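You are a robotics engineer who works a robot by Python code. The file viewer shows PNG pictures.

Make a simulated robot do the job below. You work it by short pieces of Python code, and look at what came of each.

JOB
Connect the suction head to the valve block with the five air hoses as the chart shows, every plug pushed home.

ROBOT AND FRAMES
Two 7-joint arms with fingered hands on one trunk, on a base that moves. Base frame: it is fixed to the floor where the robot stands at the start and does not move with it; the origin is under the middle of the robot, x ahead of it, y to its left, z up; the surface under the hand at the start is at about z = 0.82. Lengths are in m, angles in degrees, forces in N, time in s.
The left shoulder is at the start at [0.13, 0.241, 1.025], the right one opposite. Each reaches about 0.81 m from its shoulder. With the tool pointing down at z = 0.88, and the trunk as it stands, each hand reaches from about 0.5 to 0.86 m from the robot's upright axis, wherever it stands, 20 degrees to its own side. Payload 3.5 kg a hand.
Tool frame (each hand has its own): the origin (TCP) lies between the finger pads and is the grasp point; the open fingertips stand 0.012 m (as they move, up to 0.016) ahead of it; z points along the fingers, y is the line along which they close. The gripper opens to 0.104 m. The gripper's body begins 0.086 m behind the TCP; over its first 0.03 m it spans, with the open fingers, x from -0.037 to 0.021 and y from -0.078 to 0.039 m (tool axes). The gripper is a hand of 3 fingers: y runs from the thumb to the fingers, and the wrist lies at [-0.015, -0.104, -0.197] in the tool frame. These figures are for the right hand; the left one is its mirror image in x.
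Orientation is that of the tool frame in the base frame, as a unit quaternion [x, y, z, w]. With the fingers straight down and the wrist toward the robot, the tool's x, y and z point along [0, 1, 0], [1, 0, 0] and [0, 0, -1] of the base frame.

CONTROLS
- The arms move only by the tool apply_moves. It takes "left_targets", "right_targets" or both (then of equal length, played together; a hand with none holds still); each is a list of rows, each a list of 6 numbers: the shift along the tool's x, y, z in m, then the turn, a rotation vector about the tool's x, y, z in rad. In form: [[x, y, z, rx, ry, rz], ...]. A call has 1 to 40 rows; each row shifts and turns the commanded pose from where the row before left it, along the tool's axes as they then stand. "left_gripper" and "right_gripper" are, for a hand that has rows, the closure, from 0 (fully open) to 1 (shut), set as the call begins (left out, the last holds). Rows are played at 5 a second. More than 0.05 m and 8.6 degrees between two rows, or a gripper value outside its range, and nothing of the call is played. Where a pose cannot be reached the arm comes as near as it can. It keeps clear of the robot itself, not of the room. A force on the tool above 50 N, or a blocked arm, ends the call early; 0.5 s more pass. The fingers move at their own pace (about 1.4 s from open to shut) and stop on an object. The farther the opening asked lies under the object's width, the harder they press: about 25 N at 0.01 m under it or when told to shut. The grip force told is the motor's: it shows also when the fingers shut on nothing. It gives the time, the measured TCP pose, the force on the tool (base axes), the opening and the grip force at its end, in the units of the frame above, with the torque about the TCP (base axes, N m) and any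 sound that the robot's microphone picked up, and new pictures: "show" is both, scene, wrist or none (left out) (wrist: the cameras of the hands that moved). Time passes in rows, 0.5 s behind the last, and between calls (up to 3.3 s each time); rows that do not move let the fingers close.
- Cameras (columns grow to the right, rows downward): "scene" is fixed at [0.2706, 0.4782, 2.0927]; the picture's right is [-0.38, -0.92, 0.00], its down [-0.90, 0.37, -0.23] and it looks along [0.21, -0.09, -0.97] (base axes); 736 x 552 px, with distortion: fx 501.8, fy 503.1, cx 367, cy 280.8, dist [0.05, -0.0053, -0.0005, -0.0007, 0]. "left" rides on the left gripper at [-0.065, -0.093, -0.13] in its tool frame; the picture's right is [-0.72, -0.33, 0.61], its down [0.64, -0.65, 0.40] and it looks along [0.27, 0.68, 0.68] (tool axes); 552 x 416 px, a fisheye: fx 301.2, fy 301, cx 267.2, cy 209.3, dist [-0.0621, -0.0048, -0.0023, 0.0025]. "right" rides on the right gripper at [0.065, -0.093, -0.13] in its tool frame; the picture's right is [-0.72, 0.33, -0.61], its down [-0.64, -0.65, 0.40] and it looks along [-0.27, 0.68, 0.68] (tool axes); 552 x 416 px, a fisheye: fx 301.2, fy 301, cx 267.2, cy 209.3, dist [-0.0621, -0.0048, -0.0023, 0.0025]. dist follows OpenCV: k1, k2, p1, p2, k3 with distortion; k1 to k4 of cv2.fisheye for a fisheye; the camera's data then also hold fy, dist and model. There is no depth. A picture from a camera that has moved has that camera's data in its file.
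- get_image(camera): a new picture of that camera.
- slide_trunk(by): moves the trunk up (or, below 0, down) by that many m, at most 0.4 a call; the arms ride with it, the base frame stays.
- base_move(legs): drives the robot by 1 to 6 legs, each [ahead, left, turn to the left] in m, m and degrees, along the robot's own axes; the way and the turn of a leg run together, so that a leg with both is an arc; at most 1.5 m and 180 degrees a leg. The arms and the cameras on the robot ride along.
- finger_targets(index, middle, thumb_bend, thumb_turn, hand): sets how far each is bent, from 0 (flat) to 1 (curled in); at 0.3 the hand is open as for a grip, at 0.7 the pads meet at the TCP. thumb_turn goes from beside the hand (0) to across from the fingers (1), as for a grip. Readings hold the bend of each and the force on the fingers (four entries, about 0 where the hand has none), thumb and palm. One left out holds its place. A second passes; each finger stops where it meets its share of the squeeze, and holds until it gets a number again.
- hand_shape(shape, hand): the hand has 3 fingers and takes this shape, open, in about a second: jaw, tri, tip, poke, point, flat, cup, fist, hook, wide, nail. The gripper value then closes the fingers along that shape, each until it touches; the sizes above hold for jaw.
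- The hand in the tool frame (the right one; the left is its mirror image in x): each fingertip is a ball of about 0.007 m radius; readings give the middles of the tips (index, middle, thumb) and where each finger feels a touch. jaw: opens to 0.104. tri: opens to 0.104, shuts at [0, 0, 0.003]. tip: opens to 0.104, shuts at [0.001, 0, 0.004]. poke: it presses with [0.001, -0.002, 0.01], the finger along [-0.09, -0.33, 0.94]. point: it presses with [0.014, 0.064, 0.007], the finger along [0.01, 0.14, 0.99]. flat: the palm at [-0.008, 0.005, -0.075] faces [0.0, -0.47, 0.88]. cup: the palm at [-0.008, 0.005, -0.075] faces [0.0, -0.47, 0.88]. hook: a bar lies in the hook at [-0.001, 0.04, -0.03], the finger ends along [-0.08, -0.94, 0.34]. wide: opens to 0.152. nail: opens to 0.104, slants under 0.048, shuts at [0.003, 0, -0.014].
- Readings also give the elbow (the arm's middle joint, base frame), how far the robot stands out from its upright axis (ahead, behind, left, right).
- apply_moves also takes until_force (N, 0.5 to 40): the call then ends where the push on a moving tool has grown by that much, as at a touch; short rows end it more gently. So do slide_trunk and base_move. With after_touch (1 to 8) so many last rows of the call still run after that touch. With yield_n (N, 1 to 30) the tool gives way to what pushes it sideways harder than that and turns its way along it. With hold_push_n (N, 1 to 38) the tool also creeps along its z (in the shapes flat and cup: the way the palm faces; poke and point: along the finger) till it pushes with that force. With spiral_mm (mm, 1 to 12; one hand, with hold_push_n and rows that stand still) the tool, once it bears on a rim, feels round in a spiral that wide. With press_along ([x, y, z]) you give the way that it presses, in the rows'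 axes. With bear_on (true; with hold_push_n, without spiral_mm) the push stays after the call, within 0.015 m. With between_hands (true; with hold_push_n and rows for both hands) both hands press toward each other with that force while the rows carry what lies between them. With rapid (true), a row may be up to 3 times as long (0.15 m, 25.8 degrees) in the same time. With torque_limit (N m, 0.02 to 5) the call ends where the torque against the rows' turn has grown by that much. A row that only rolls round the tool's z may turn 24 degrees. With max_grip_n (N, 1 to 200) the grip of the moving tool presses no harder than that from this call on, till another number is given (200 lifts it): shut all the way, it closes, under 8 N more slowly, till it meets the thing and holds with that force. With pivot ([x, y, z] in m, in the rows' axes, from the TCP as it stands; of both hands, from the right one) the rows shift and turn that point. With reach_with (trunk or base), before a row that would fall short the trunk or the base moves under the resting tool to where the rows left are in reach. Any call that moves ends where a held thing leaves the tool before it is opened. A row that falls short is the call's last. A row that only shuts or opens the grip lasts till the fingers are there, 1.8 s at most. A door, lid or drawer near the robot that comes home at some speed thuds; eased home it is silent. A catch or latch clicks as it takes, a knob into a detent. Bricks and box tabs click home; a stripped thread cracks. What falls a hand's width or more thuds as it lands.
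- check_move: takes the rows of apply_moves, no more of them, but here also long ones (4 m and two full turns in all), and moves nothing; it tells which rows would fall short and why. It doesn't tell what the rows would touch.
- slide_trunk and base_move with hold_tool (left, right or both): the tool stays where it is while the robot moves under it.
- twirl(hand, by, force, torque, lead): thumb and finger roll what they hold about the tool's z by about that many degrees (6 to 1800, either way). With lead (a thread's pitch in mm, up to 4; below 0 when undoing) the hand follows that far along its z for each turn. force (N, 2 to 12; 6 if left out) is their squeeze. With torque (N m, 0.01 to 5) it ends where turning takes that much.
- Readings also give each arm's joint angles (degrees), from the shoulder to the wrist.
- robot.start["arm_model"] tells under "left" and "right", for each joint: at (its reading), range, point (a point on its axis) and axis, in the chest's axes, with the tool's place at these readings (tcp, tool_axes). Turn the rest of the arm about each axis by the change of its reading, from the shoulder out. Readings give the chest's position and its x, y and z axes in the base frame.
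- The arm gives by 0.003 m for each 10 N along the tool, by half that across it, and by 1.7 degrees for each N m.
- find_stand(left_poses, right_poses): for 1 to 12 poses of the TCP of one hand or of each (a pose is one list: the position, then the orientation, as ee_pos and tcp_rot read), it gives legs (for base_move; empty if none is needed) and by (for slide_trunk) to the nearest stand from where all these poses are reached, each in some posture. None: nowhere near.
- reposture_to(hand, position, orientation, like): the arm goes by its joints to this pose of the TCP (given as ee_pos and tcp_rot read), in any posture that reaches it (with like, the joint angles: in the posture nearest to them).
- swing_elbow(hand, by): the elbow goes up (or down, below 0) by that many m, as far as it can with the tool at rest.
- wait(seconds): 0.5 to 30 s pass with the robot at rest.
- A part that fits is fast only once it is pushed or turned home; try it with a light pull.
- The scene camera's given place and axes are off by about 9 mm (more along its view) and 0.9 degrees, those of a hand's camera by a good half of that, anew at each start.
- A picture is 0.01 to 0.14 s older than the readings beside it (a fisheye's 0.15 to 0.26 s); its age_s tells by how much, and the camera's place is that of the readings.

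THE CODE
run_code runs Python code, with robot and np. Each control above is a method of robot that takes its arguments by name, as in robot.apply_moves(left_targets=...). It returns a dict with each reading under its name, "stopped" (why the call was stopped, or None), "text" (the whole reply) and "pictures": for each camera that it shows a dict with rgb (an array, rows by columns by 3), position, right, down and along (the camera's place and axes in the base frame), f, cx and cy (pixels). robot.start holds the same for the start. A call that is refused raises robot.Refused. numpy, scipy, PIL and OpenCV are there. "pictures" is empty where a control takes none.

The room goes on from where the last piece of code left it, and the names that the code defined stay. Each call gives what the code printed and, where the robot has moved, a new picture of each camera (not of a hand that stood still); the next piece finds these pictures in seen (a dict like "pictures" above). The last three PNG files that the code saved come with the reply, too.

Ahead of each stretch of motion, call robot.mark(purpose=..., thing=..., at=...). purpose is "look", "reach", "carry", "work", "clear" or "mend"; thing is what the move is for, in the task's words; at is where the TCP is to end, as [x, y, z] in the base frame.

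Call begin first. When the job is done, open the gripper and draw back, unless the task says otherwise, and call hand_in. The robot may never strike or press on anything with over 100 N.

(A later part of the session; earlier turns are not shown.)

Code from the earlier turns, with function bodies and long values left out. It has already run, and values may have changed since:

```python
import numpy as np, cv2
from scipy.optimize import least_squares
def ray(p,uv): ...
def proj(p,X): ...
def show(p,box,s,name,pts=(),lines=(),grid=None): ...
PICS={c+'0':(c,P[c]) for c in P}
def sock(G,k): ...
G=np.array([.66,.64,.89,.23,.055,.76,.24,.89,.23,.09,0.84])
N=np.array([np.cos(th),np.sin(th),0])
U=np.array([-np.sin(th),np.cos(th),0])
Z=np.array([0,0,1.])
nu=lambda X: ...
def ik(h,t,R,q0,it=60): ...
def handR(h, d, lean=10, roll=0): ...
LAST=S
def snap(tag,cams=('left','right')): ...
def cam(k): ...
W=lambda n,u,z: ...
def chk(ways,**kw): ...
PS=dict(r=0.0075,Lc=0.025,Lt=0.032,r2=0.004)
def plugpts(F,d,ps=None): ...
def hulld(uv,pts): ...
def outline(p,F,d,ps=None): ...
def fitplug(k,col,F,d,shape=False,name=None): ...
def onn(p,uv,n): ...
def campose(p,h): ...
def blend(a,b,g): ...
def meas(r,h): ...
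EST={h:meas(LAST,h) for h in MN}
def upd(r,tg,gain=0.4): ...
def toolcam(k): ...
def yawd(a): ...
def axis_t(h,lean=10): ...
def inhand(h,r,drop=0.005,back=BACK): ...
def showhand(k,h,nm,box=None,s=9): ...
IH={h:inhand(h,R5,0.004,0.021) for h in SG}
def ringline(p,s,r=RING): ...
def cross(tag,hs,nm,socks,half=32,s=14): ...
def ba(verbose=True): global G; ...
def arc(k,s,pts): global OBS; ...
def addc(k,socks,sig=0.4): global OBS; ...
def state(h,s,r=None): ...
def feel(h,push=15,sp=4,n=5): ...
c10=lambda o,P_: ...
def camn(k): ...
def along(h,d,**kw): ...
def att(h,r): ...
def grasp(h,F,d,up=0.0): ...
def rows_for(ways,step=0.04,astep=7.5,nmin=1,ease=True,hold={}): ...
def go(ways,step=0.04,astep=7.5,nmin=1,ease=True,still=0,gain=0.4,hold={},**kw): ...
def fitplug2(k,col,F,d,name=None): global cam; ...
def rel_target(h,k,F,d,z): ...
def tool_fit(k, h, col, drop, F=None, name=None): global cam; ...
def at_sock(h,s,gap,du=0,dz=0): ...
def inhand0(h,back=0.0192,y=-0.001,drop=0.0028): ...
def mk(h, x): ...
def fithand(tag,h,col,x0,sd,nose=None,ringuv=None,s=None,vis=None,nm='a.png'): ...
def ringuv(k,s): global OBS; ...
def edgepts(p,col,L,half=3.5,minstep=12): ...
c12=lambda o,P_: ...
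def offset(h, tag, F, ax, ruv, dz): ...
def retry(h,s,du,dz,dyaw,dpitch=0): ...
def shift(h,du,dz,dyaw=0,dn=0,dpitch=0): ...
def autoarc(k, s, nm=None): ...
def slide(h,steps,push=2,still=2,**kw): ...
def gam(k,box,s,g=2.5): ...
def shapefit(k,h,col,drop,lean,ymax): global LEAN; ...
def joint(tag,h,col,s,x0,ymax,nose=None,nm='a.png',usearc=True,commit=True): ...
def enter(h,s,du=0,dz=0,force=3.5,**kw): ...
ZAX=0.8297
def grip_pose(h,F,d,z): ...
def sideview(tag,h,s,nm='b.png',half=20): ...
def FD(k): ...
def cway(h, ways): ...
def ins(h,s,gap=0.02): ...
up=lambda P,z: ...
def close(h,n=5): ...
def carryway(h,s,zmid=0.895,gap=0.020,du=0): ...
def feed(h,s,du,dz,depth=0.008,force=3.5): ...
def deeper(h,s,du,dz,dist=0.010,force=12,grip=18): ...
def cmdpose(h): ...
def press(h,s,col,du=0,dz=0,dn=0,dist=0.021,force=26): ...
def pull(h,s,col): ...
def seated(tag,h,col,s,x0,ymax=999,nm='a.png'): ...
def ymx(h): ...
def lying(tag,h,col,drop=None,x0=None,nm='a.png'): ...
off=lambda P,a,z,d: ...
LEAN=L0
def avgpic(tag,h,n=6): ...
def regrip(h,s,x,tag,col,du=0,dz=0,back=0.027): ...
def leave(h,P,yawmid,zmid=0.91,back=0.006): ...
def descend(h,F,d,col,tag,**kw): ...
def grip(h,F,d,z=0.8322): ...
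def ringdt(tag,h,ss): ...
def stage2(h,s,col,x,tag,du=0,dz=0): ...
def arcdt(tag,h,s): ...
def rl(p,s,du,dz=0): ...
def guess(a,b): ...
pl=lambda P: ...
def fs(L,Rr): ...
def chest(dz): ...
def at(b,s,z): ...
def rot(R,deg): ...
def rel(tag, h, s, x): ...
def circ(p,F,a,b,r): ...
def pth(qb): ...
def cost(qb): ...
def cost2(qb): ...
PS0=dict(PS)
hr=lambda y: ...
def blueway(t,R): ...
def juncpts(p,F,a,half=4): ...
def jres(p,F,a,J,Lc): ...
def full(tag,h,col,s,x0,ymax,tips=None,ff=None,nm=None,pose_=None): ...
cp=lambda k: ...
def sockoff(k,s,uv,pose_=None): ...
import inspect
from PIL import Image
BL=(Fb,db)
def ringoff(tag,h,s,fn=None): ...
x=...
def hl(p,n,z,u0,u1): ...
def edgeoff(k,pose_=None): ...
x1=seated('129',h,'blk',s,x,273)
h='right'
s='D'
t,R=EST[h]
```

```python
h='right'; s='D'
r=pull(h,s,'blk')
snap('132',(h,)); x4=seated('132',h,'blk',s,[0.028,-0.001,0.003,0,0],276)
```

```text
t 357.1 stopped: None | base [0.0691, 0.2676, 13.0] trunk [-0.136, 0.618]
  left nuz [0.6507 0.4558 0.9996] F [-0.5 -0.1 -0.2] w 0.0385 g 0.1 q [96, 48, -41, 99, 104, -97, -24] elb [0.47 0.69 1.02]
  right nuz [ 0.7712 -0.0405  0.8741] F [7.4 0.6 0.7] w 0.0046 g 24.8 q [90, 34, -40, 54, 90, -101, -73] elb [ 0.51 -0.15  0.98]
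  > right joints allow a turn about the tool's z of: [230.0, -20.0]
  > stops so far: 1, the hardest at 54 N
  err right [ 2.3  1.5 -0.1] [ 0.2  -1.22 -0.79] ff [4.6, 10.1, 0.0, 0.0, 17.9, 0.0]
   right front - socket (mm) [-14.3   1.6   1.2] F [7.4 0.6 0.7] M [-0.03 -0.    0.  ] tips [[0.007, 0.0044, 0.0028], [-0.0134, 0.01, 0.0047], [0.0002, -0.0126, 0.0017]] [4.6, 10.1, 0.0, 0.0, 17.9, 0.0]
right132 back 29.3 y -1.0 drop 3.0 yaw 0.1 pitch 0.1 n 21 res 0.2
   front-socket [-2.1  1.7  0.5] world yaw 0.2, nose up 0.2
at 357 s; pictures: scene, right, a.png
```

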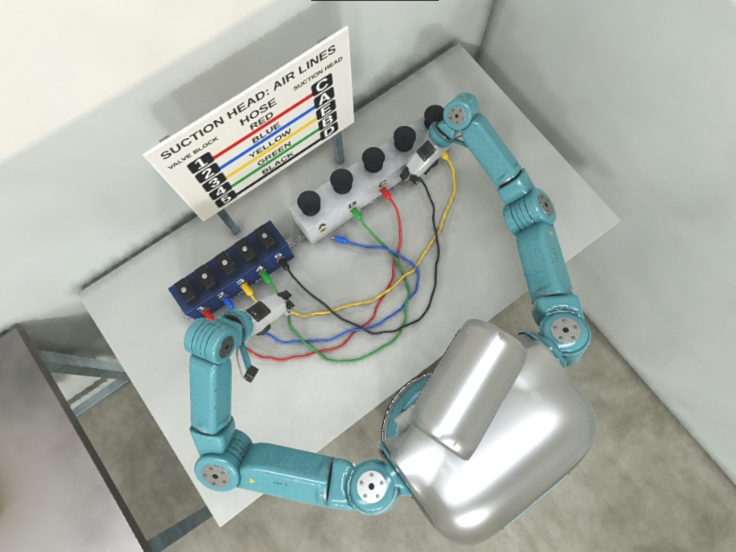

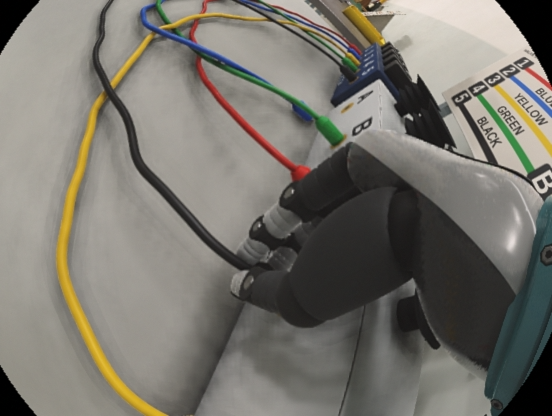

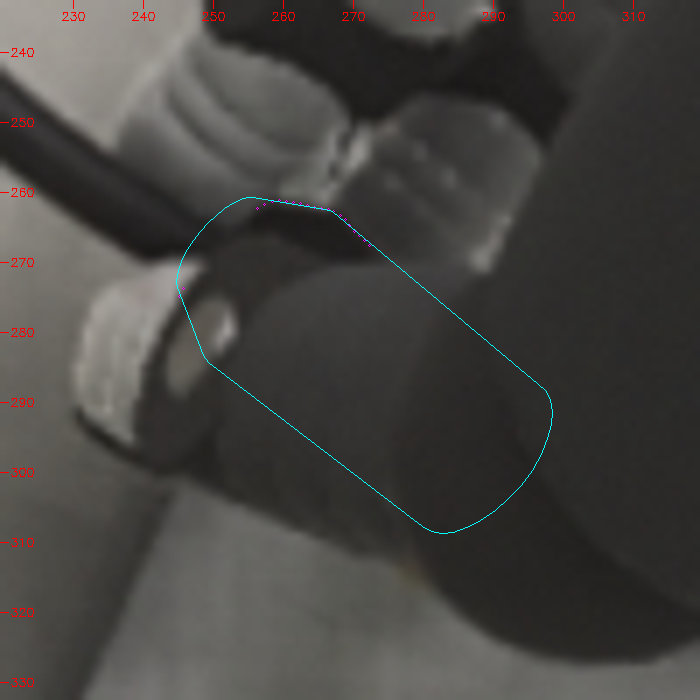

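```python
PS.update(PS0)
show(PICS['right130r'][1],(220,120,400,300),6,'a.png',grid=10)
show(PICS['right123'][1],(220,120,400,300),6,'b.png',grid=10)
show(PICS['left122'][1],(170,40,280,150),9,'c.png',grid=10)
```

```text
at 357 s; pictures: a.png, b.png, c.png
```

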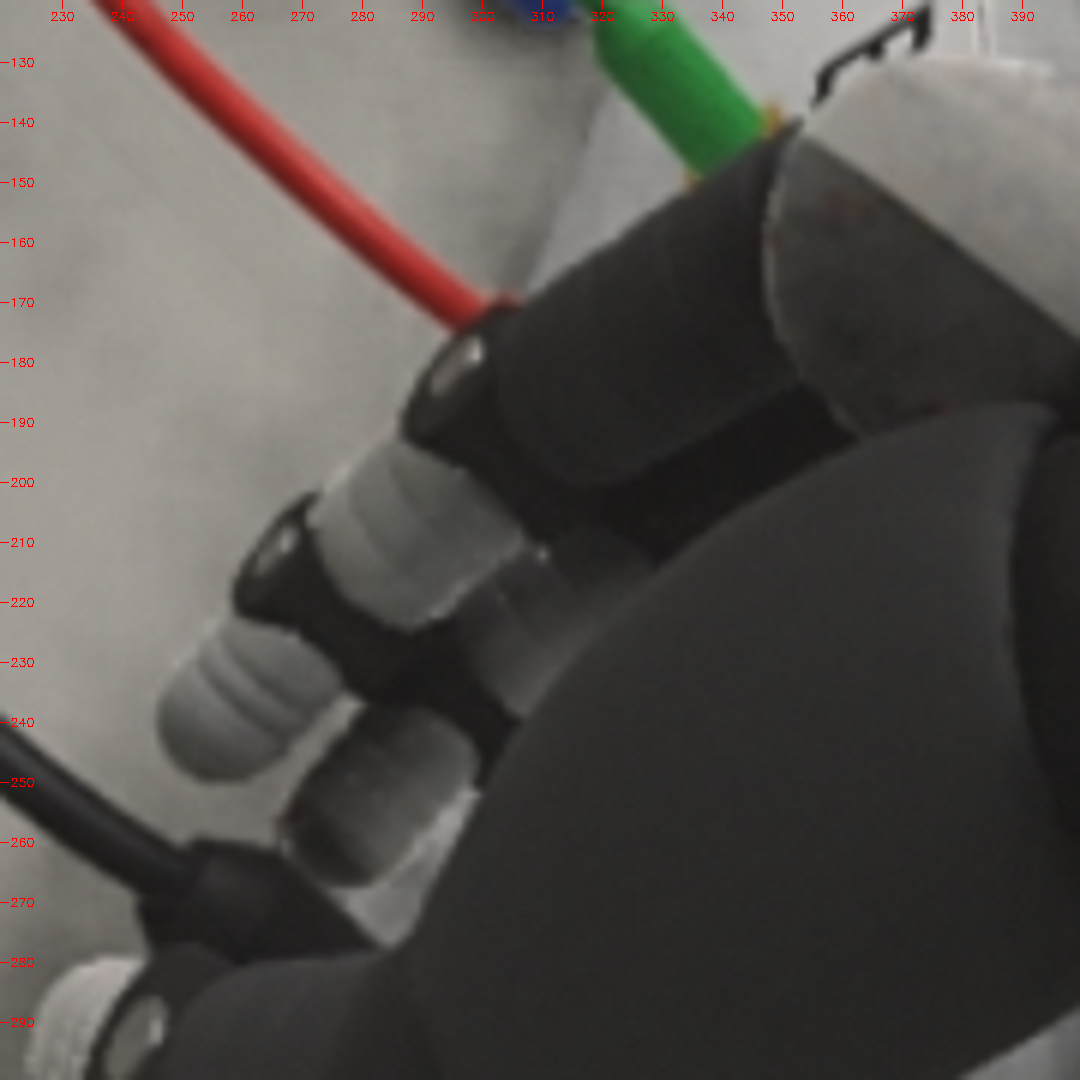

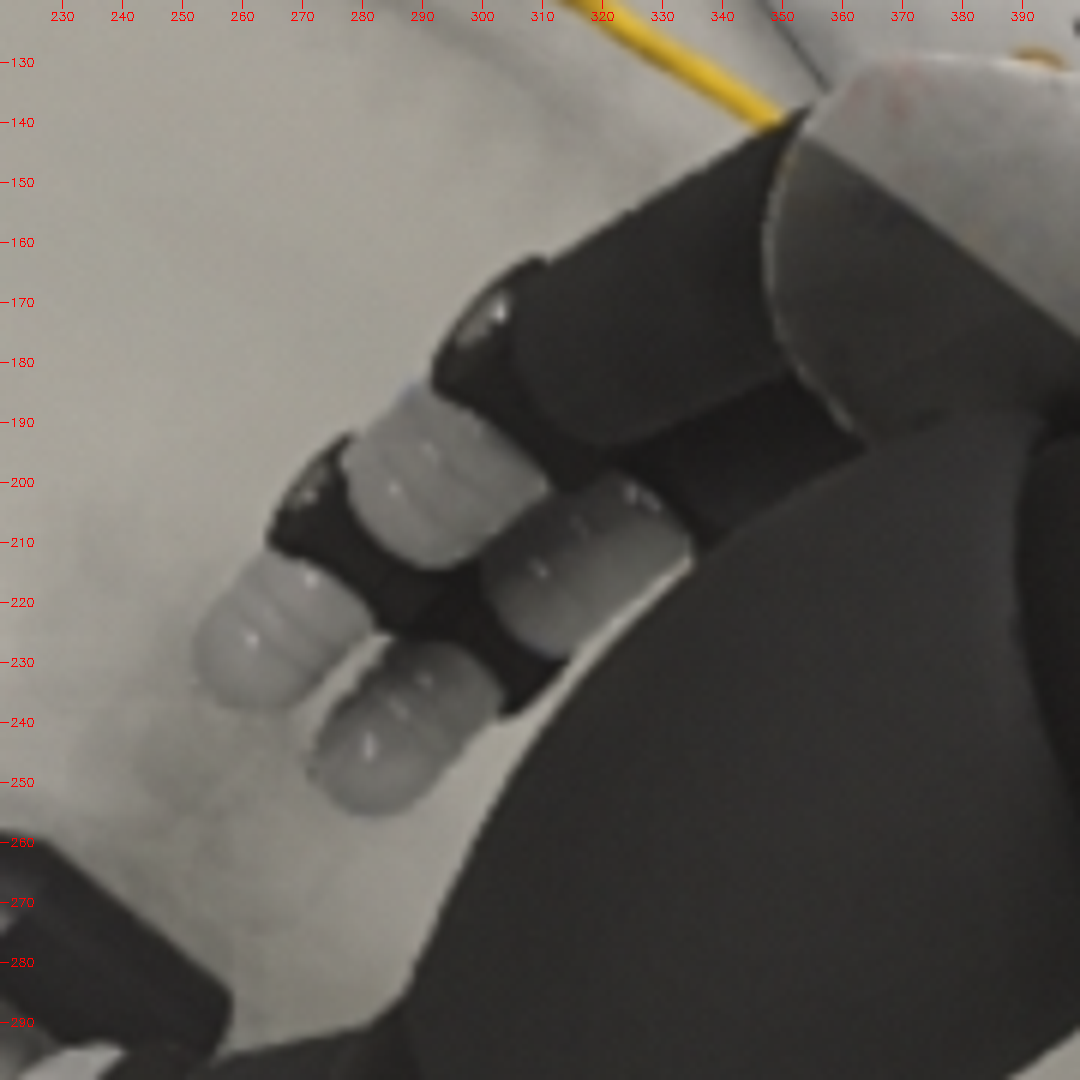

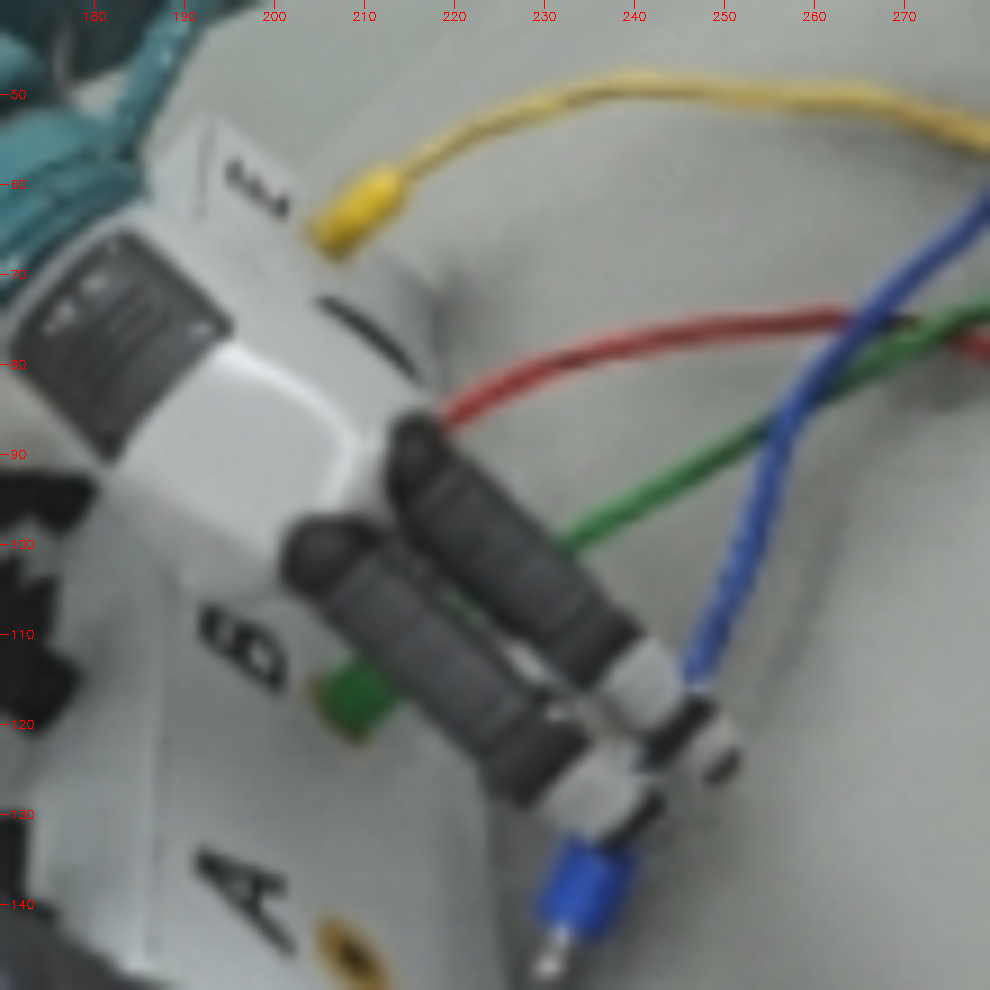

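```python
p=toolcam('right123')
def onx(p,uv,x):
    d=ray(p,np.array(uv,float)); o=p['position']; return o+d*(x-o[0])/d[0]
for nm,uv in(('PIP',(300,174)),('DIP',(272,201))):
    print(nm,[ (onx(p,uv,x_)*1e3).round(1).tolist() for x_ in(0.014,0.016,0.018,0.020)])
p=toolcam('right130r')
for nm,uv in(('PIP',(296,181)),('DIP',(266,211))):
    print(nm,[ (onx(p,uv,x_)*1e3).round(1).tolist() for x_ in(0.014,0.016,0.018,0.020)])
pL=cam('left122'); t,R=cp('right122')
for nm,uv,ys in(('iPIP',(236,112),(.040,.046)),('mPIP',(229,124),(.040,.046)),('iDIP',(245,121),(.034,.038)),('mDIP',(240,131),(.034,.038)),('iMCP',(216,90),(.02,.03)),('mMCP',(206,101),(.02,.03)),('itip',(249,123),(.027,)),):
    d=R.T@ray(pL,np.array(uv,float)); o=R.T@(pL['position']-t)
    print(nm,[((o+d*(y_-o[1])/d[1])*1e3).round(1).tolist() for y_ in ys])
r=snap('133',('scene',)); sc=cam('scene133')
Fb2,db2=fitplug('scene133','blu',*BL,name='a.png')
a=proj(sc,W(0.7,0.15,0.83)).astype(int)
show(sc,(a[0]-90,a[1]-60,a[0]+90,a[1]+110),6,'b.png',grid=20)
```

```text
PIP [[14.0, 46.8, -30.6], [16.0, 41.0, -34.7], [18.0, 35.2, -38.8], [20.0, 29.5, -42.8]]
DIP [[14.0, 35.4, -10.9], [16.0, 30.1, -15.8], [18.0, 24.8, -20.7], [20.0, 19.5, -25.6]]
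PIP [[14.0, 40.8, -29.5], [16.0, 35.3, -33.6], [18.0, 29.8, -37.7], [20.0, 24.2, -41.8]]
DIP [[14.0, 27.3, -9.5], [16.0, 22.4, -14.5], [18.0, 17.4, -19.4], [20.0, 12.5, -24.4]]
iPIP [[10.0, 40.0, -32.6], [10.4, 46.0, -35.6]]
mPIP [[-11.8, 40.0, -26.5], [-11.0, 46.0, -29.6]]
iDIP [[8.0, 34.0, -5.9], [8.3, 38.0, -8.1]]
mDIP [[-10.0, 34.0, 0.8], [-9.5, 38.0, -1.5]]
iMCP [[14.4, 20.0, -76.0], [15.1, 30.0, -79.9]]
mMCP [[-9.0, 20.0, -75.4], [-7.8, 30.0, -79.3]]
itip [[9.3, 27.0, 6.3]]
scene133 blu front [0.7767 0.2203 0.8294] yaw 37.3 rms 0.37 66
at 357 s; pictures: a.png, b.png
```

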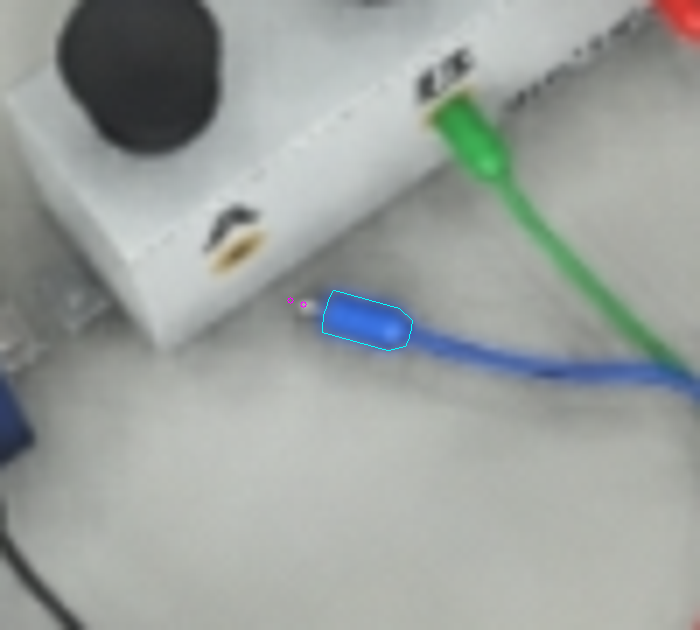

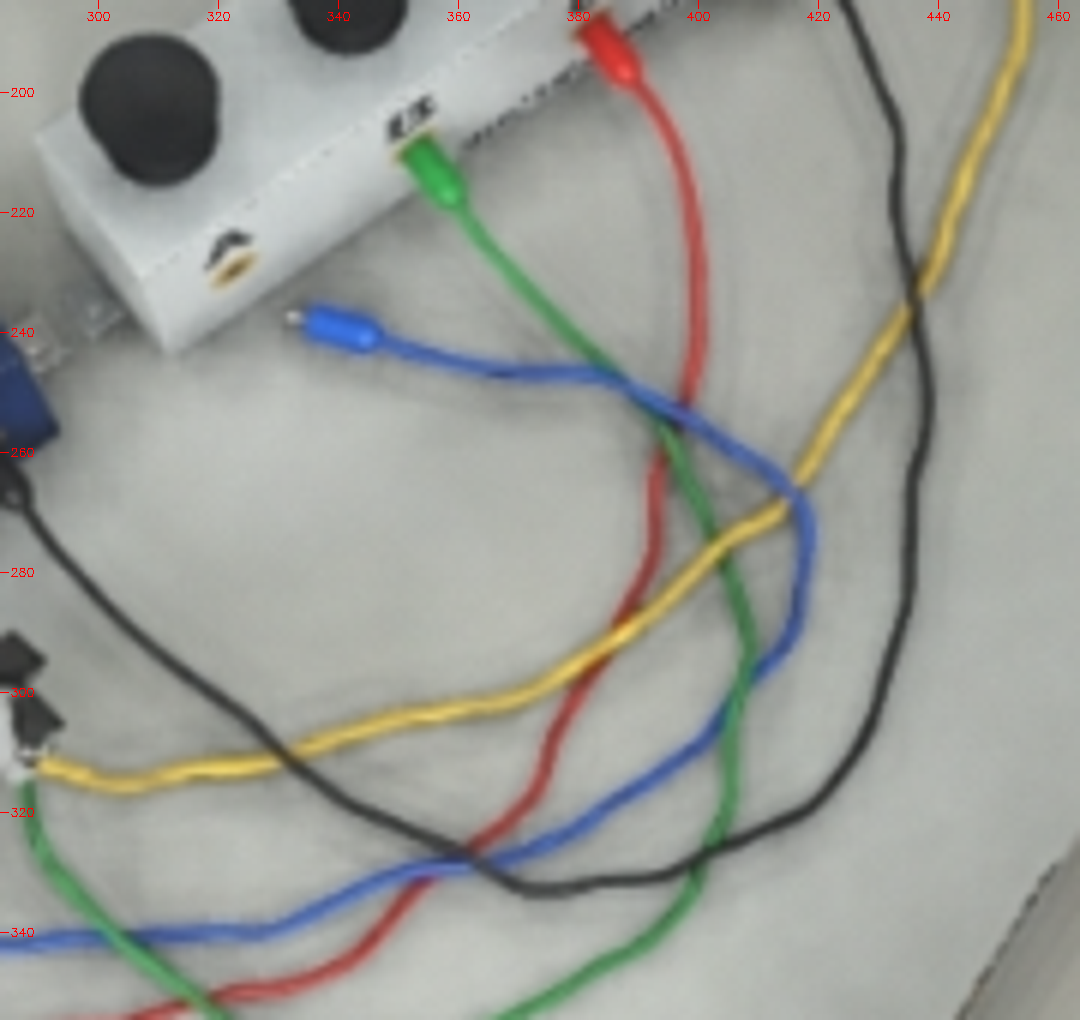

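```python
def blue_pose(F,d,psi,z,side=0.0085,back=0.0172):
    Gp=F-d*back; R=handR('left',yawd(psi),LEAN); t=Gp-R[:,1]*side; t[2]=z; return t,R
Fm=0.5*(Fb2+BL[0]); dm=yawd(36)
PB=blue_pose(Fm,dm,24,0.8314); print(nu(PB[0]))
HB=(PB[0]+0.026*Z-0.002*N,PB[1])
EST['right']=cmdpose('right'); t,R=EST['right']
PR=(W(0.64,-0.09,0.98),handR('right',yawd(-8),2))
wR=[(t+0.028*Z-0.006*N,R),(t+0.07*Z-0.05*N-0.012*U,handR('right',yawd(-3),2)),PR]
wL=[(W(0.70,0.31,0.945),handR('left',yawd(20),2)),(HB[0]+0.03*Z-0.008*N+0.008*U,HB[1]),HB]
rw=chk({'right':wR,'left':wL},hold={'right':3})
c=np.array(LAST['chest position']); C=np.array(LAST['chest axes']).T
q=np.array(LAST['left_joint angles'])
for P in wL+[PB,ins('left','A',0.02),ins('left','A',0.0)]:
    q,e,m,el=ik('left',C.T@(P[0]-c),C.T@P[1],q); print(nu(P[0]).round(3),q.round(),round(e,4),round(m))
```

```text
[0.7607 0.2173 0.8314]
10 rows: every row is in reach
left fingertips at the last pose, as now bent (base frame): [[0.701, 0.357, 0.853], [0.714, 0.367, 0.854], [0.674, 0.403, 0.854]]
right fingertips at the last pose, as now bent (base frame): [[0.637, 0.059, 0.977], [0.656, 0.068, 0.976], [0.645, 0.043, 0.978]]
[0.7   0.31  0.945] [106.  33. -68.  94.  94. -75.  -9.] 0.0 40
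[0.751 0.225 0.887] [102.  16. -71.  77.  84. -69.  -8.] 0.0 39
[0.759 0.217 0.857] [ 98.  14. -71.  74.  81. -67. -10.] 0.0 37
[0.761 0.217 0.831] [ 95.  14. -71.  74.  79. -65. -11.] 0.0 37
[0.765 0.239 0.873] [100.  10. -66.  57.  97. -78. -47.] 0.0 33
[0.785 0.239 0.873] [101.   5. -64.  46.  96. -79. -53.] 0.0 28
at 357 s; pictures: scene
```

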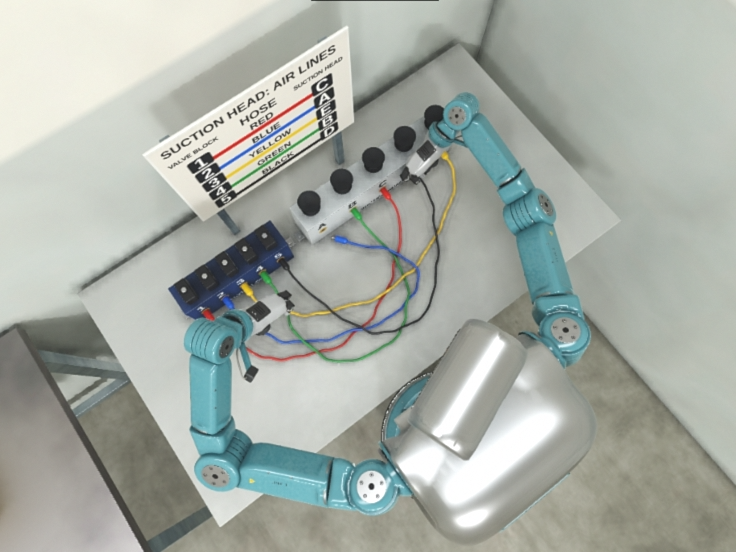

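```python
HB=(PB[0]+0.026*Z-0.005*N,PB[1])
wL=[(W(0.70,0.31,0.945),handR('left',yawd(20),2)),(HB[0]+0.03*Z-0.008*N+0.008*U,HB[1]),HB]
robot.mark(purpose='reach',thing='free plug of the blue hose (right hand lets go of the black plug and draws back)',at=PB[0].tolist())
r=go({'right':wR,'left':wL},hold={'right':3},step=0.032,still=3,right_gripper=0.64,max_grip_n=10)
snap('134',('left','right'))
h='left'; t,R=EST[h]; Ft=R.T@(Fm-t); at_=R.T@dm; print(Ft,at_)
yw=np.arctan2(at_[1],at_[0]); a0=mk(h,[0,0,0,yw,0])[1]; b0_=Ft[0]/a0[0]
F2,d2,_=lying('134',h,'blu',x0=[b0_,Ft[1]-b0_*a0[1],yw]); print(nu(F2),np.degrees(np.arctan2(d2@U,d2@N)))
```

```text
t 360.5 stopped: None | base [0.0691, 0.2675, 13.0] trunk [-0.136, 0.618]
  left nuz [0.7553 0.2148 0.8579] F [ 0.9 -0.9  0.1] w 0.0385 g 0.1 q [92, 12, -62, 75, 73, -72, -11] elb [0.55 0.52 0.97]
  right nuz [ 0.641  -0.0903  0.9802] F [0.4 0.  1.2] w 0.0378 g 0.0 q [90, 60, -37, 90, 111, -104, -47] elb [ 0.42 -0.25  1.01]
  > left joints allow a turn about the tool's z of: [40.0, -130.0]
  > right joints allow a turn about the tool's z of: [230.0, -110.0]
  > stops so far: 1, the hardest at 54 N
  err right [ 1.  -0.8 -0.5] [-0.14  0.08  0.41] ff [0.1, 0.1, 0.1, 0.0, 0.0, 0.0]
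  err left [-0.6 -2.3  0.4] [-0.22 -0.08 -0.17] ff [0.0, 0.0, 0.0, 0.1, 0.1, 0.1]
[0.021  0.0062 0.0289] [ 0.9773 -0.2091  0.0337]
left134 back 23.5 side 12.2 yaw -19.7 (drop 27.9) 0.09 83
[0.7774 0.2214 0.8297] 43.61773784451619
at 361 s; pictures: scene, right, left, a.png
```

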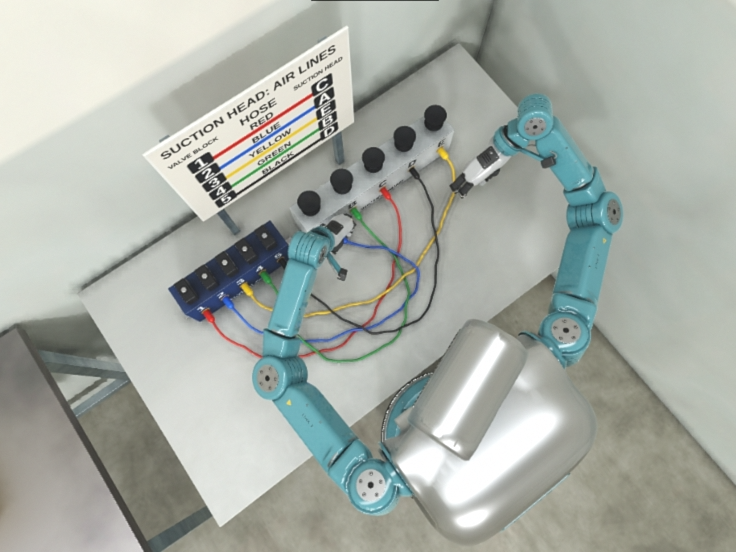

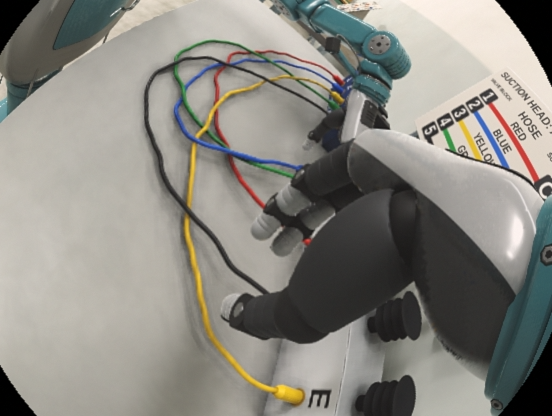

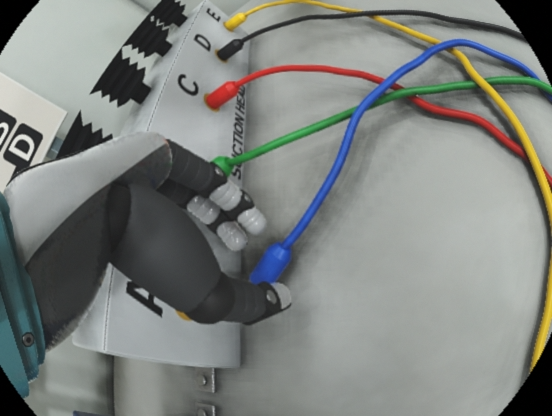

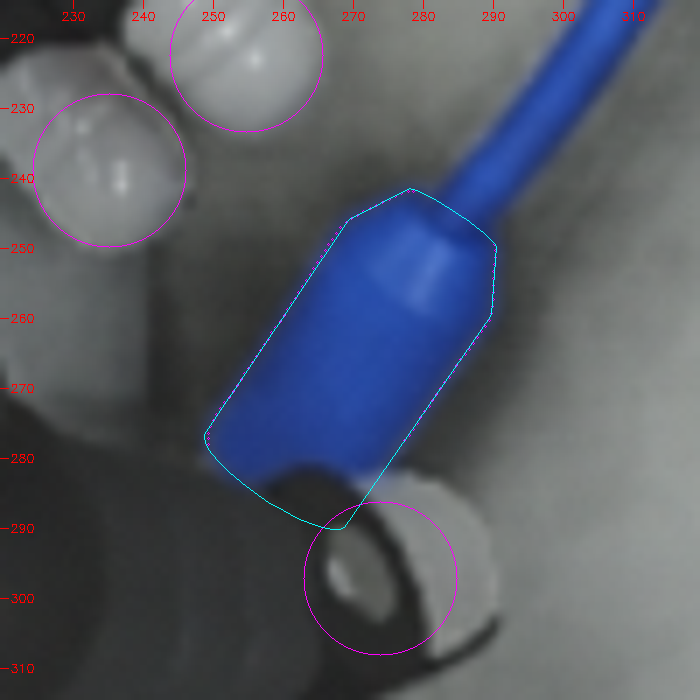

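```python
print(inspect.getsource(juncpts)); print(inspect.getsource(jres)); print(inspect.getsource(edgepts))
def worldcam(k,pose_):
    p=dict(toolcam(k)); t,R=pose_; p['position']=t+R@p['position']
    for a in('right','down','along'): p[a]=R@p[a]
    return p
def plugfit3(views,F,d,pitch=0.1,nm=('a.png','b.png','c.png'),free_z=False):
    x=np.array([F@N,F@U,np.arctan2(d@U,d@N),pitch,0]+[0,0]*len(views),float)
    def un(x):
        a=np.cos(x[3])*(np.cos(x[2])*N+np.sin(x[2])*U)-np.sin(x[3])*Z
        return W(x[0],x[1],ZAX+x[4]),a
    for half in(4,3,2):
        F,a=un(x); C=[];JJ=[]
        for i,(p,ym,junc) in enumerate(views):
            sh=x[5+2*i:7+2*i]; L=outline(p,F,a)+sh; c=edgepts(p,'blu',L,min(half,2.5) if p['rgb'].shape[1]>600 else half); c=c[c[:,1]<ym]
            rr=0.005/np.linalg.norm(F-p['position'])*p['f']
            c=c[np.linalg.norm(c-sh-proj(p,F-a*(PS['Lt']+0.003)),axis=1)>rr*1.1]; C.append(c)
            J=juncpts(p,F,a,half=3) if junc else np.zeros((0,2)); JJ.append(J)
        def f(x):
            F,a=un(x); e=[]; rb=lambda e,fs:np.sign(e)*fs*np.sqrt(np.log1p((e/fs)**2))
            for i,(p,ym,junc) in enumerate(views):
                sh=x[5+2*i:7+2*i]; e+=[rb(hulld(proj(p,plugpts(F,a))+sh,C[i]),0.6)/0.7,sh/(0.001/np.linalg.norm(F-p['position'])*p['f'])]
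                if len(JJ[i]): e+=[rb(jres(p,F,a,JJ[i]-sh,PS['Lc']+0.0003),1.0)/1.2]
            return np.r_[np.concatenate(e),x[4]/0.0004]
        sol=least_squares(f,x,x_scale=[.001,.001,.03,.03,.001]+[1,1]*len(views)); x=sol.x
    F,a=un(x); print('front',nu(F),'yaw %.1f pitch %.1f'%tuple(np.degrees(x[2:4])),'shifts',x[5:].round(2),'cost',sol.cost.round(1),[len(c) for c in C])
    for i,(p,ym,junc) in enumerate(views):
        m=proj(p,F-0.015*a).astype(int); w=int(0.03/np.linalg.norm(F-p['position'])*p['f']); sh=x[5+2*i:7+2*i]
        show(p,(m[0]-w,m[1]-w,m[0]+w,m[1]+w),350/w,nm[i],[(*u,0.1) for u in C[i]]+[(*u[:2],0.1) for u in JJ[i]],[outline(p,F,a)+sh])
    return F,a
pL=worldcam('left134',meas(LAST,'left'))
F5,a5=plugfit3([(pL,279,True),(sc,999,False)],F2,yawd(40))
F6,a6=plugfit3([(pL,279,True),(sc,999,False),(cam('right122'),999,True)],F2,yawd(40))
```

```text
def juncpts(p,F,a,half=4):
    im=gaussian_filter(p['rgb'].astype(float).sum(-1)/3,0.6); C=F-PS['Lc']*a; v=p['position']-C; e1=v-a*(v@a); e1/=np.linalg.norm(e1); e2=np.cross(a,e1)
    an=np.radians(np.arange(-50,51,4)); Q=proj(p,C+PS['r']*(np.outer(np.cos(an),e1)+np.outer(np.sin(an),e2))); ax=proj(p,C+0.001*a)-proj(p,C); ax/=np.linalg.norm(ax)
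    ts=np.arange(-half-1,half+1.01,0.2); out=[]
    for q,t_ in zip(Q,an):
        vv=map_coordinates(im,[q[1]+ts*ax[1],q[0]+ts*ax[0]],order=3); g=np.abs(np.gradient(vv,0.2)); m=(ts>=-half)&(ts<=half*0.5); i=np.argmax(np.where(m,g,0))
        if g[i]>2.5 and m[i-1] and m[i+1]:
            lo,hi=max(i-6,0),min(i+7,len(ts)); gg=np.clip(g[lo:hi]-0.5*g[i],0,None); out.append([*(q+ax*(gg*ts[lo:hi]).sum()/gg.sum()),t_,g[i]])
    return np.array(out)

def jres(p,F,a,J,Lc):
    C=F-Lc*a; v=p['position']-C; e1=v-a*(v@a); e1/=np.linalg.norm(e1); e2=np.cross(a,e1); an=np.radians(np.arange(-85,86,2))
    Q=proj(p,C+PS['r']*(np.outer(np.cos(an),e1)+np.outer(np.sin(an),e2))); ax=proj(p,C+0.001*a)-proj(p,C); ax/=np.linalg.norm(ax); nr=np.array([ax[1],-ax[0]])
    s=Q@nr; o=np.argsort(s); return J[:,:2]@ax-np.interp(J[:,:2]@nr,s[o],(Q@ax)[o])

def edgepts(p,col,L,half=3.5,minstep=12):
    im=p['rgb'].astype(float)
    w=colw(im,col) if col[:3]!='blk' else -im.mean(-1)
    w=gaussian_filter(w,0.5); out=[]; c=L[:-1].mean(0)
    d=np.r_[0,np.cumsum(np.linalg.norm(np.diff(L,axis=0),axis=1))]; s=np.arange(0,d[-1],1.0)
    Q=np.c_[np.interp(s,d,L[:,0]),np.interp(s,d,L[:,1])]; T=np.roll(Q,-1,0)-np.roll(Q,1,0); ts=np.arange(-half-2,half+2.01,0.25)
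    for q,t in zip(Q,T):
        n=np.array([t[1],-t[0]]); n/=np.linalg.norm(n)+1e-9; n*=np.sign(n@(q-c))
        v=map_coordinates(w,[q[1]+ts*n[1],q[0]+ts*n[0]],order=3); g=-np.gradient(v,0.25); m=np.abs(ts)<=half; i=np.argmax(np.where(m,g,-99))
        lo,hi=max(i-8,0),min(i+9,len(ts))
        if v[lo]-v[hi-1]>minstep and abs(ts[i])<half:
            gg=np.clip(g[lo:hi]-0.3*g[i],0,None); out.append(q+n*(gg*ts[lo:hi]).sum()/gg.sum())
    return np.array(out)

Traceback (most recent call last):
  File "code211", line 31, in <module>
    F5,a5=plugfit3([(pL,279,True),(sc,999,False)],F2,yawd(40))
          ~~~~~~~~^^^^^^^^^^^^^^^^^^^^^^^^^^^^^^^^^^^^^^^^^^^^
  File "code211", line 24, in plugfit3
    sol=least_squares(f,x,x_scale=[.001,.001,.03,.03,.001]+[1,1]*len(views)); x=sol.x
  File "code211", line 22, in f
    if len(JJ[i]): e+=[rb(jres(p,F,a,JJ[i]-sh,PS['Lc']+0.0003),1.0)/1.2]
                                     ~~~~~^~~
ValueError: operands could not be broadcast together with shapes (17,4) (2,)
at 361 s; pictures: none, as the robot has not moved
```

```python
src=inspect.getsource(plugfit3).replace("JJ[i]-sh,","JJ[i][:,:2]-sh,")
exec(src)
F5,a5=plugfit3([(pL,279,True),(sc,999,False)],F2,yawd(40))
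F6,a6=plugfit3([(pL,279,True),(sc,999,False),(cam('right122'),999,True)],F2,yawd(40))
```

```text
front [0.7764 0.2192 0.8296] yaw 34.1 pitch 10.6 shifts [-0.12 -0.31 -0.04  0.21] cost 3.8 [83, 31]
front [0.7773 0.2187 0.8295] yaw 34.2 pitch 10.4 shifts [ 0.83  0.03 -0.03  0.49  0.31  1.95] cost 8.1 [83, 31, 108]
at 361 s; pictures: a.png, b.png, c.png
```

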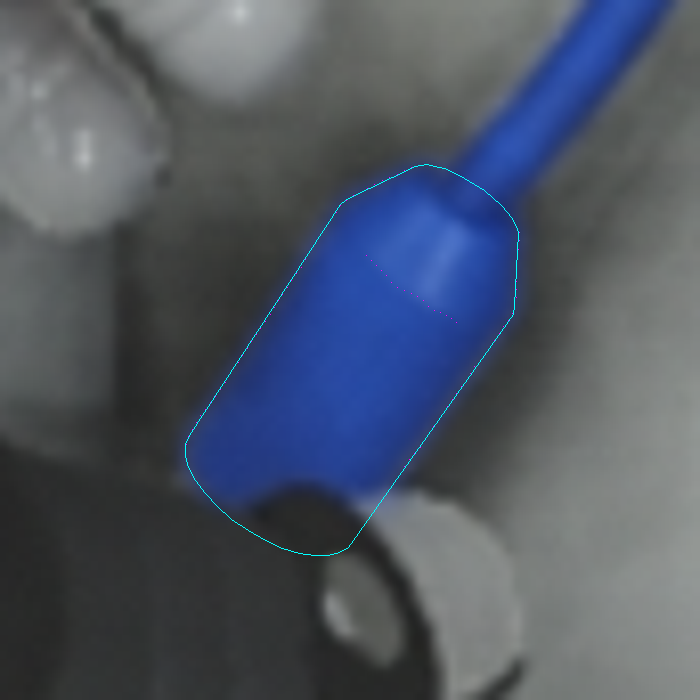

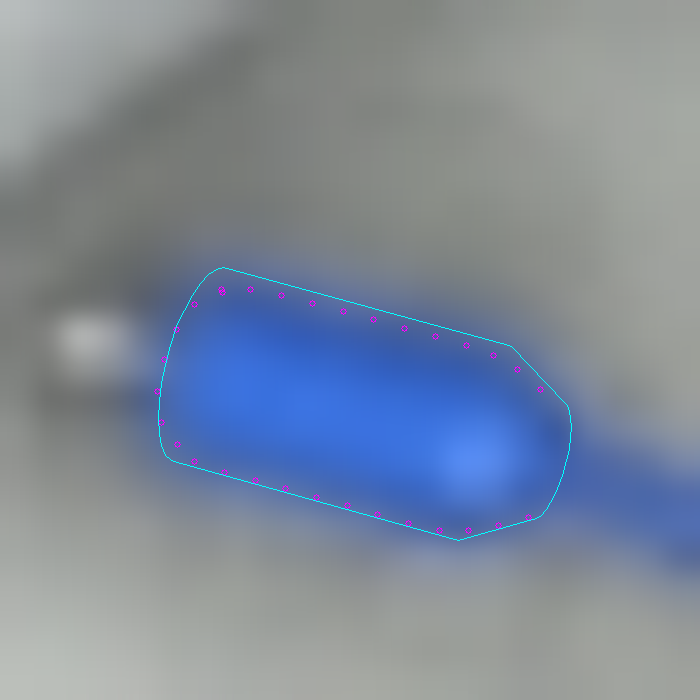

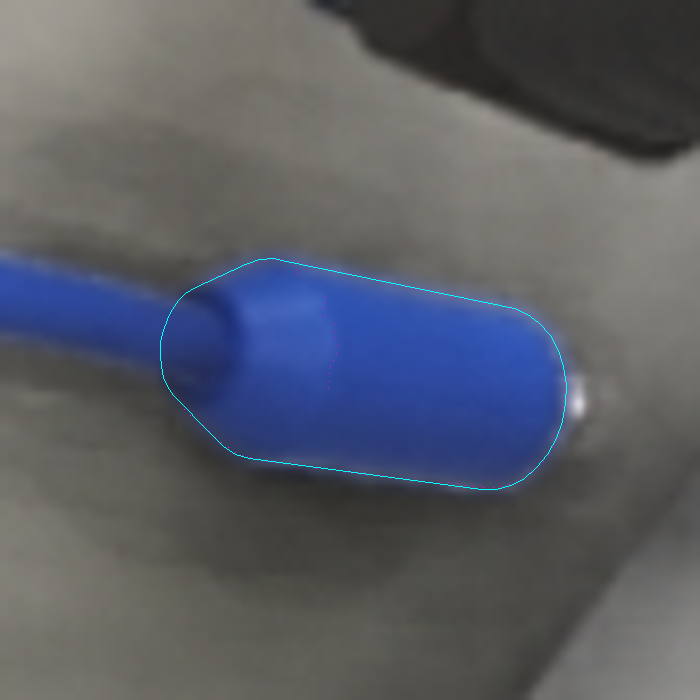

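```python
h='left'
EST[h]=meas(LAST,h)
d5=a5*[1,1,0]; d5/=np.linalg.norm(d5)
PB=blue_pose(F5,d5,20,0.8378,side=0.005,back=0.0167); print(nu(PB[0]))
robot.mark(purpose='reach',thing='free plug of the blue hose',at=PB[0].tolist())
r=go({h:[up(PB,0.010),PB]},step=0.006,astep=3,ease=False,until_force=3,still=1)
snap('135',(h,))
pL=worldcam('left135',meas(LAST,'left'))
F7,a7=plugfit3([(pL,270,True)],F5,d5,pitch=0.18)
t,R=meas(LAST,h); print('in tool',(R.T@(F7-0.0164*a7-t)*1e3).round(1),r[h+'_fingertips'],r[h+'_finger forces'])
```

```text
[0.7608 0.2145 0.8378]
t 361.7 stopped: None | base [0.0691, 0.2675, 13.0] trunk [-0.136, 0.618]
  left nuz [0.7605 0.2158 0.8366] F [ 0.5 -0.6 -0.4] w 0.0385 g 0.1 q [91, 11, -62, 71, 75, -71, -18] elb [0.55 0.52 0.97]
  right nuz [ 0.6412 -0.0902  0.9801] F [ 0.  -0.7  0.2] w 0.0378 g 0.1 q [90, 60, -37, 90, 111, -104, -47] elb [ 0.42 -0.25  1.01]
  > left joints allow a turn about the tool's z of: [40.0, -130.0]
  > stops so far: 1, the hardest at 54 N
  err left [-0.8  1.5 -0.2] [-0.11  0.15  0.24] ff [0.0, 0.1, 0.0, 0.0, 0.0, 0.0]
front [0.7745 0.2224 0.8293] yaw 36.3 pitch 8.4 shifts [2.59 0.93] cost 10.0 [81]
in tool [-0.   3.6  5.9] [[-0.0068, 0.026, 0.0039], [0.0108, 0.026, 0.0033], [0.0, -0.0275, 0.0017]] [0.0, 0.1, 0.0, 0.0, 0.0, 0.0]
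at 362 s; pictures: scene, left, a.png
```

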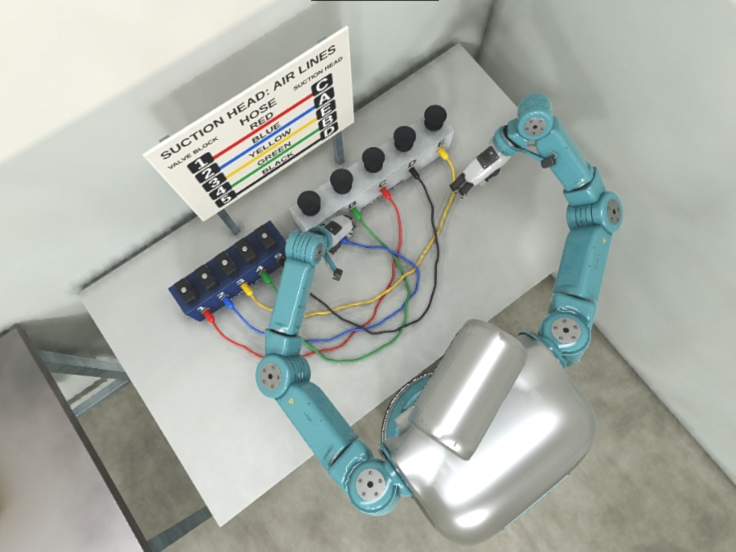

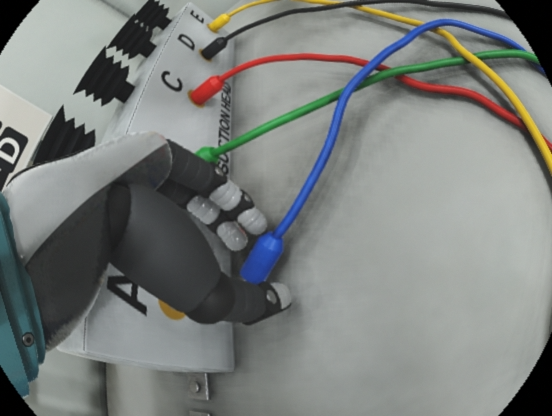

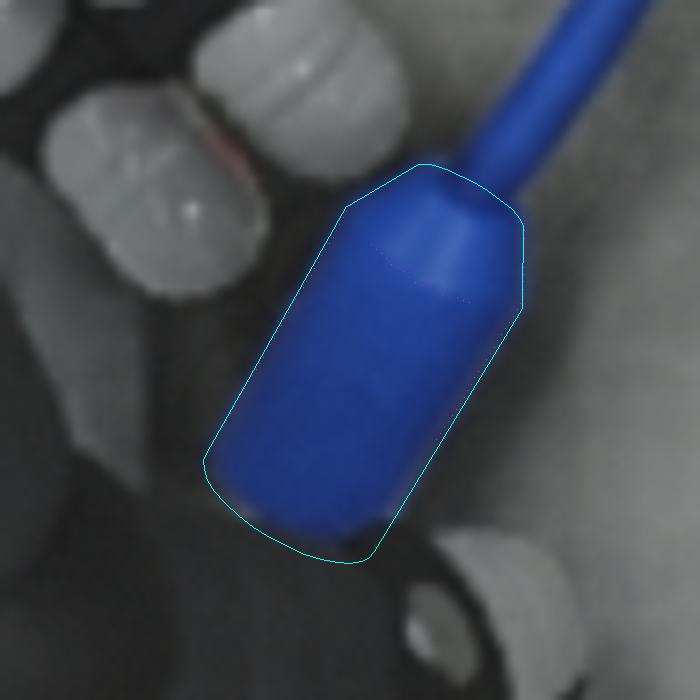

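```python
snap('136',('left',))
t,R=meas(LAST,'left'); print(nu(t),nu(EST['left'][0]),nu(cp('left136')[0]))
pL=worldcam('left136',(t,R))
F7,a7=plugfit3([(pL,280,True)],F7,yawd(35),pitch=0.17)
print('in tool: front',(R.T@(F7-t)*1e3).round(1),'grip pt',(R.T@(F7-0.0164*a7-t)*1e3).round(1),'index pt',(R.T@(F7-0.023*a7-t)*1e3).round(1))
```

```text
[0.76   0.2161 0.8376] [0.7605 0.2152 0.8377] [0.7596 0.2163 0.8386]
front [0.7768 0.2197 0.8288] yaw 33.2 pitch 10.6 shifts [5.75 1.96] cost 16.1 [109]
in tool: front [16.7  2.4  9.3] grip pt [1.1 6.  5.8] index pt [-5.2  7.5  4.3]
at 362 s; pictures: a.png
```

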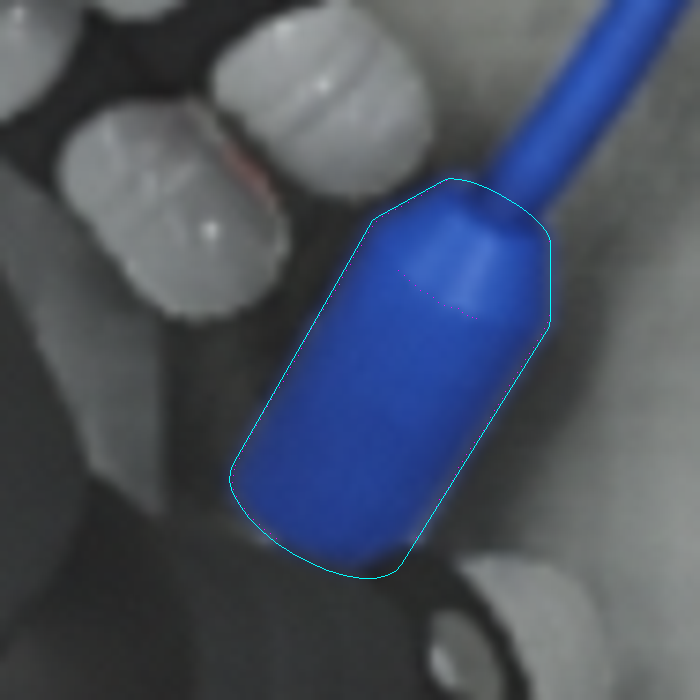

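```python
exec(src.replace("def plugfit3","def plugfit4").replace("sh/(0.001/","sh/(0.0001/"))
for rr in (0.0080,0.0078):
    PS.update(r=rr,r2=rr-0.0031)
    F7,a7=plugfit4([(pL,280,True)],W(0.7745,0.2224,ZAX),yawd(34),pitch=0.18)
    print('in tool: front',(R.T@(F7-t)*1e3).round(1),'grip pt',(R.T@(F7-0.0164*a7-t)*1e3).round(1),'index pt',(R.T@(F7-0.023*a7-t)*1e3).round(1))
PS.update(PS0)
```

```text
front [0.7723 0.2226 0.829 ] yaw 33.0 pitch 11.5 shifts [0.05 0.02] cost 10.2 [110]
in tool: front [13.5 -1.9  9.1] grip pt [-2.1  1.6  5.3] index pt [-8.4  3.   3.8]
front [0.7713 0.2225 0.8296] yaw 30.9 pitch 13.5 shifts [0.01 0.  ] cost 5.0 [108]
in tool: front [12.6 -2.1  8.4] grip pt [-3.   0.8  4.1] index pt [-9.2  2.   2.4]
at 362 s; pictures: a.png
```

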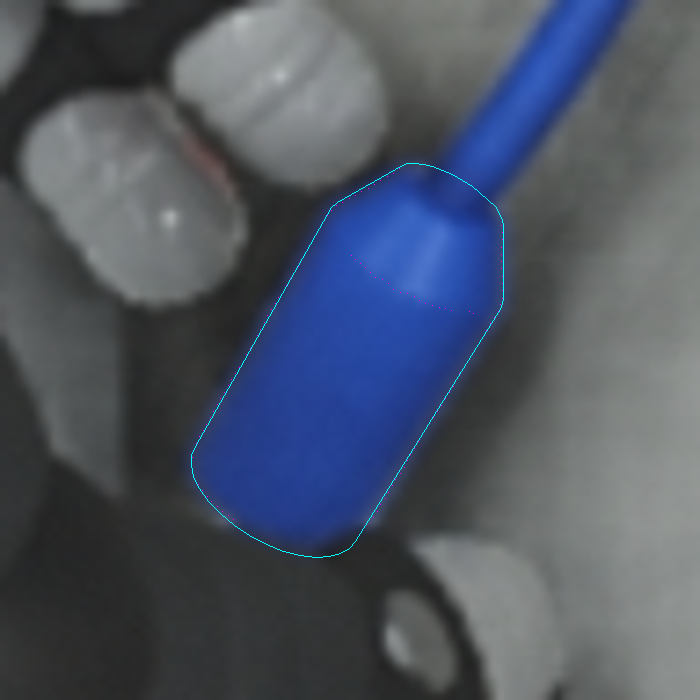

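```python
snap('137',('scene',)); sc2=cam('scene137')
A_=show(sc,(325,222,385,262),10,None,lines=[outline(sc,F5,a5)]); B_=show(sc2,(325,222,385,262),10,None,lines=[outline(sc2,F5,a5)])
Image.fromarray(np.vstack([A_,B_])).save('a.png')
for k,nm,ps_ in(('left136','b.png',meas(LAST,'left')),('left134','c.png',cp('left134'))):
    p=worldcam(k,ps_)
    show(p,(140,20,380,400),3.5,nm,lines=[ringline(p,s_) for s_ in 'ABCDE']+[hl(p,0.802,0.822,-0.17,0.28),outline(p,F5,a5)],grid=20)
```

```text
at 362 s; pictures: a.png, b.png, c.png
```

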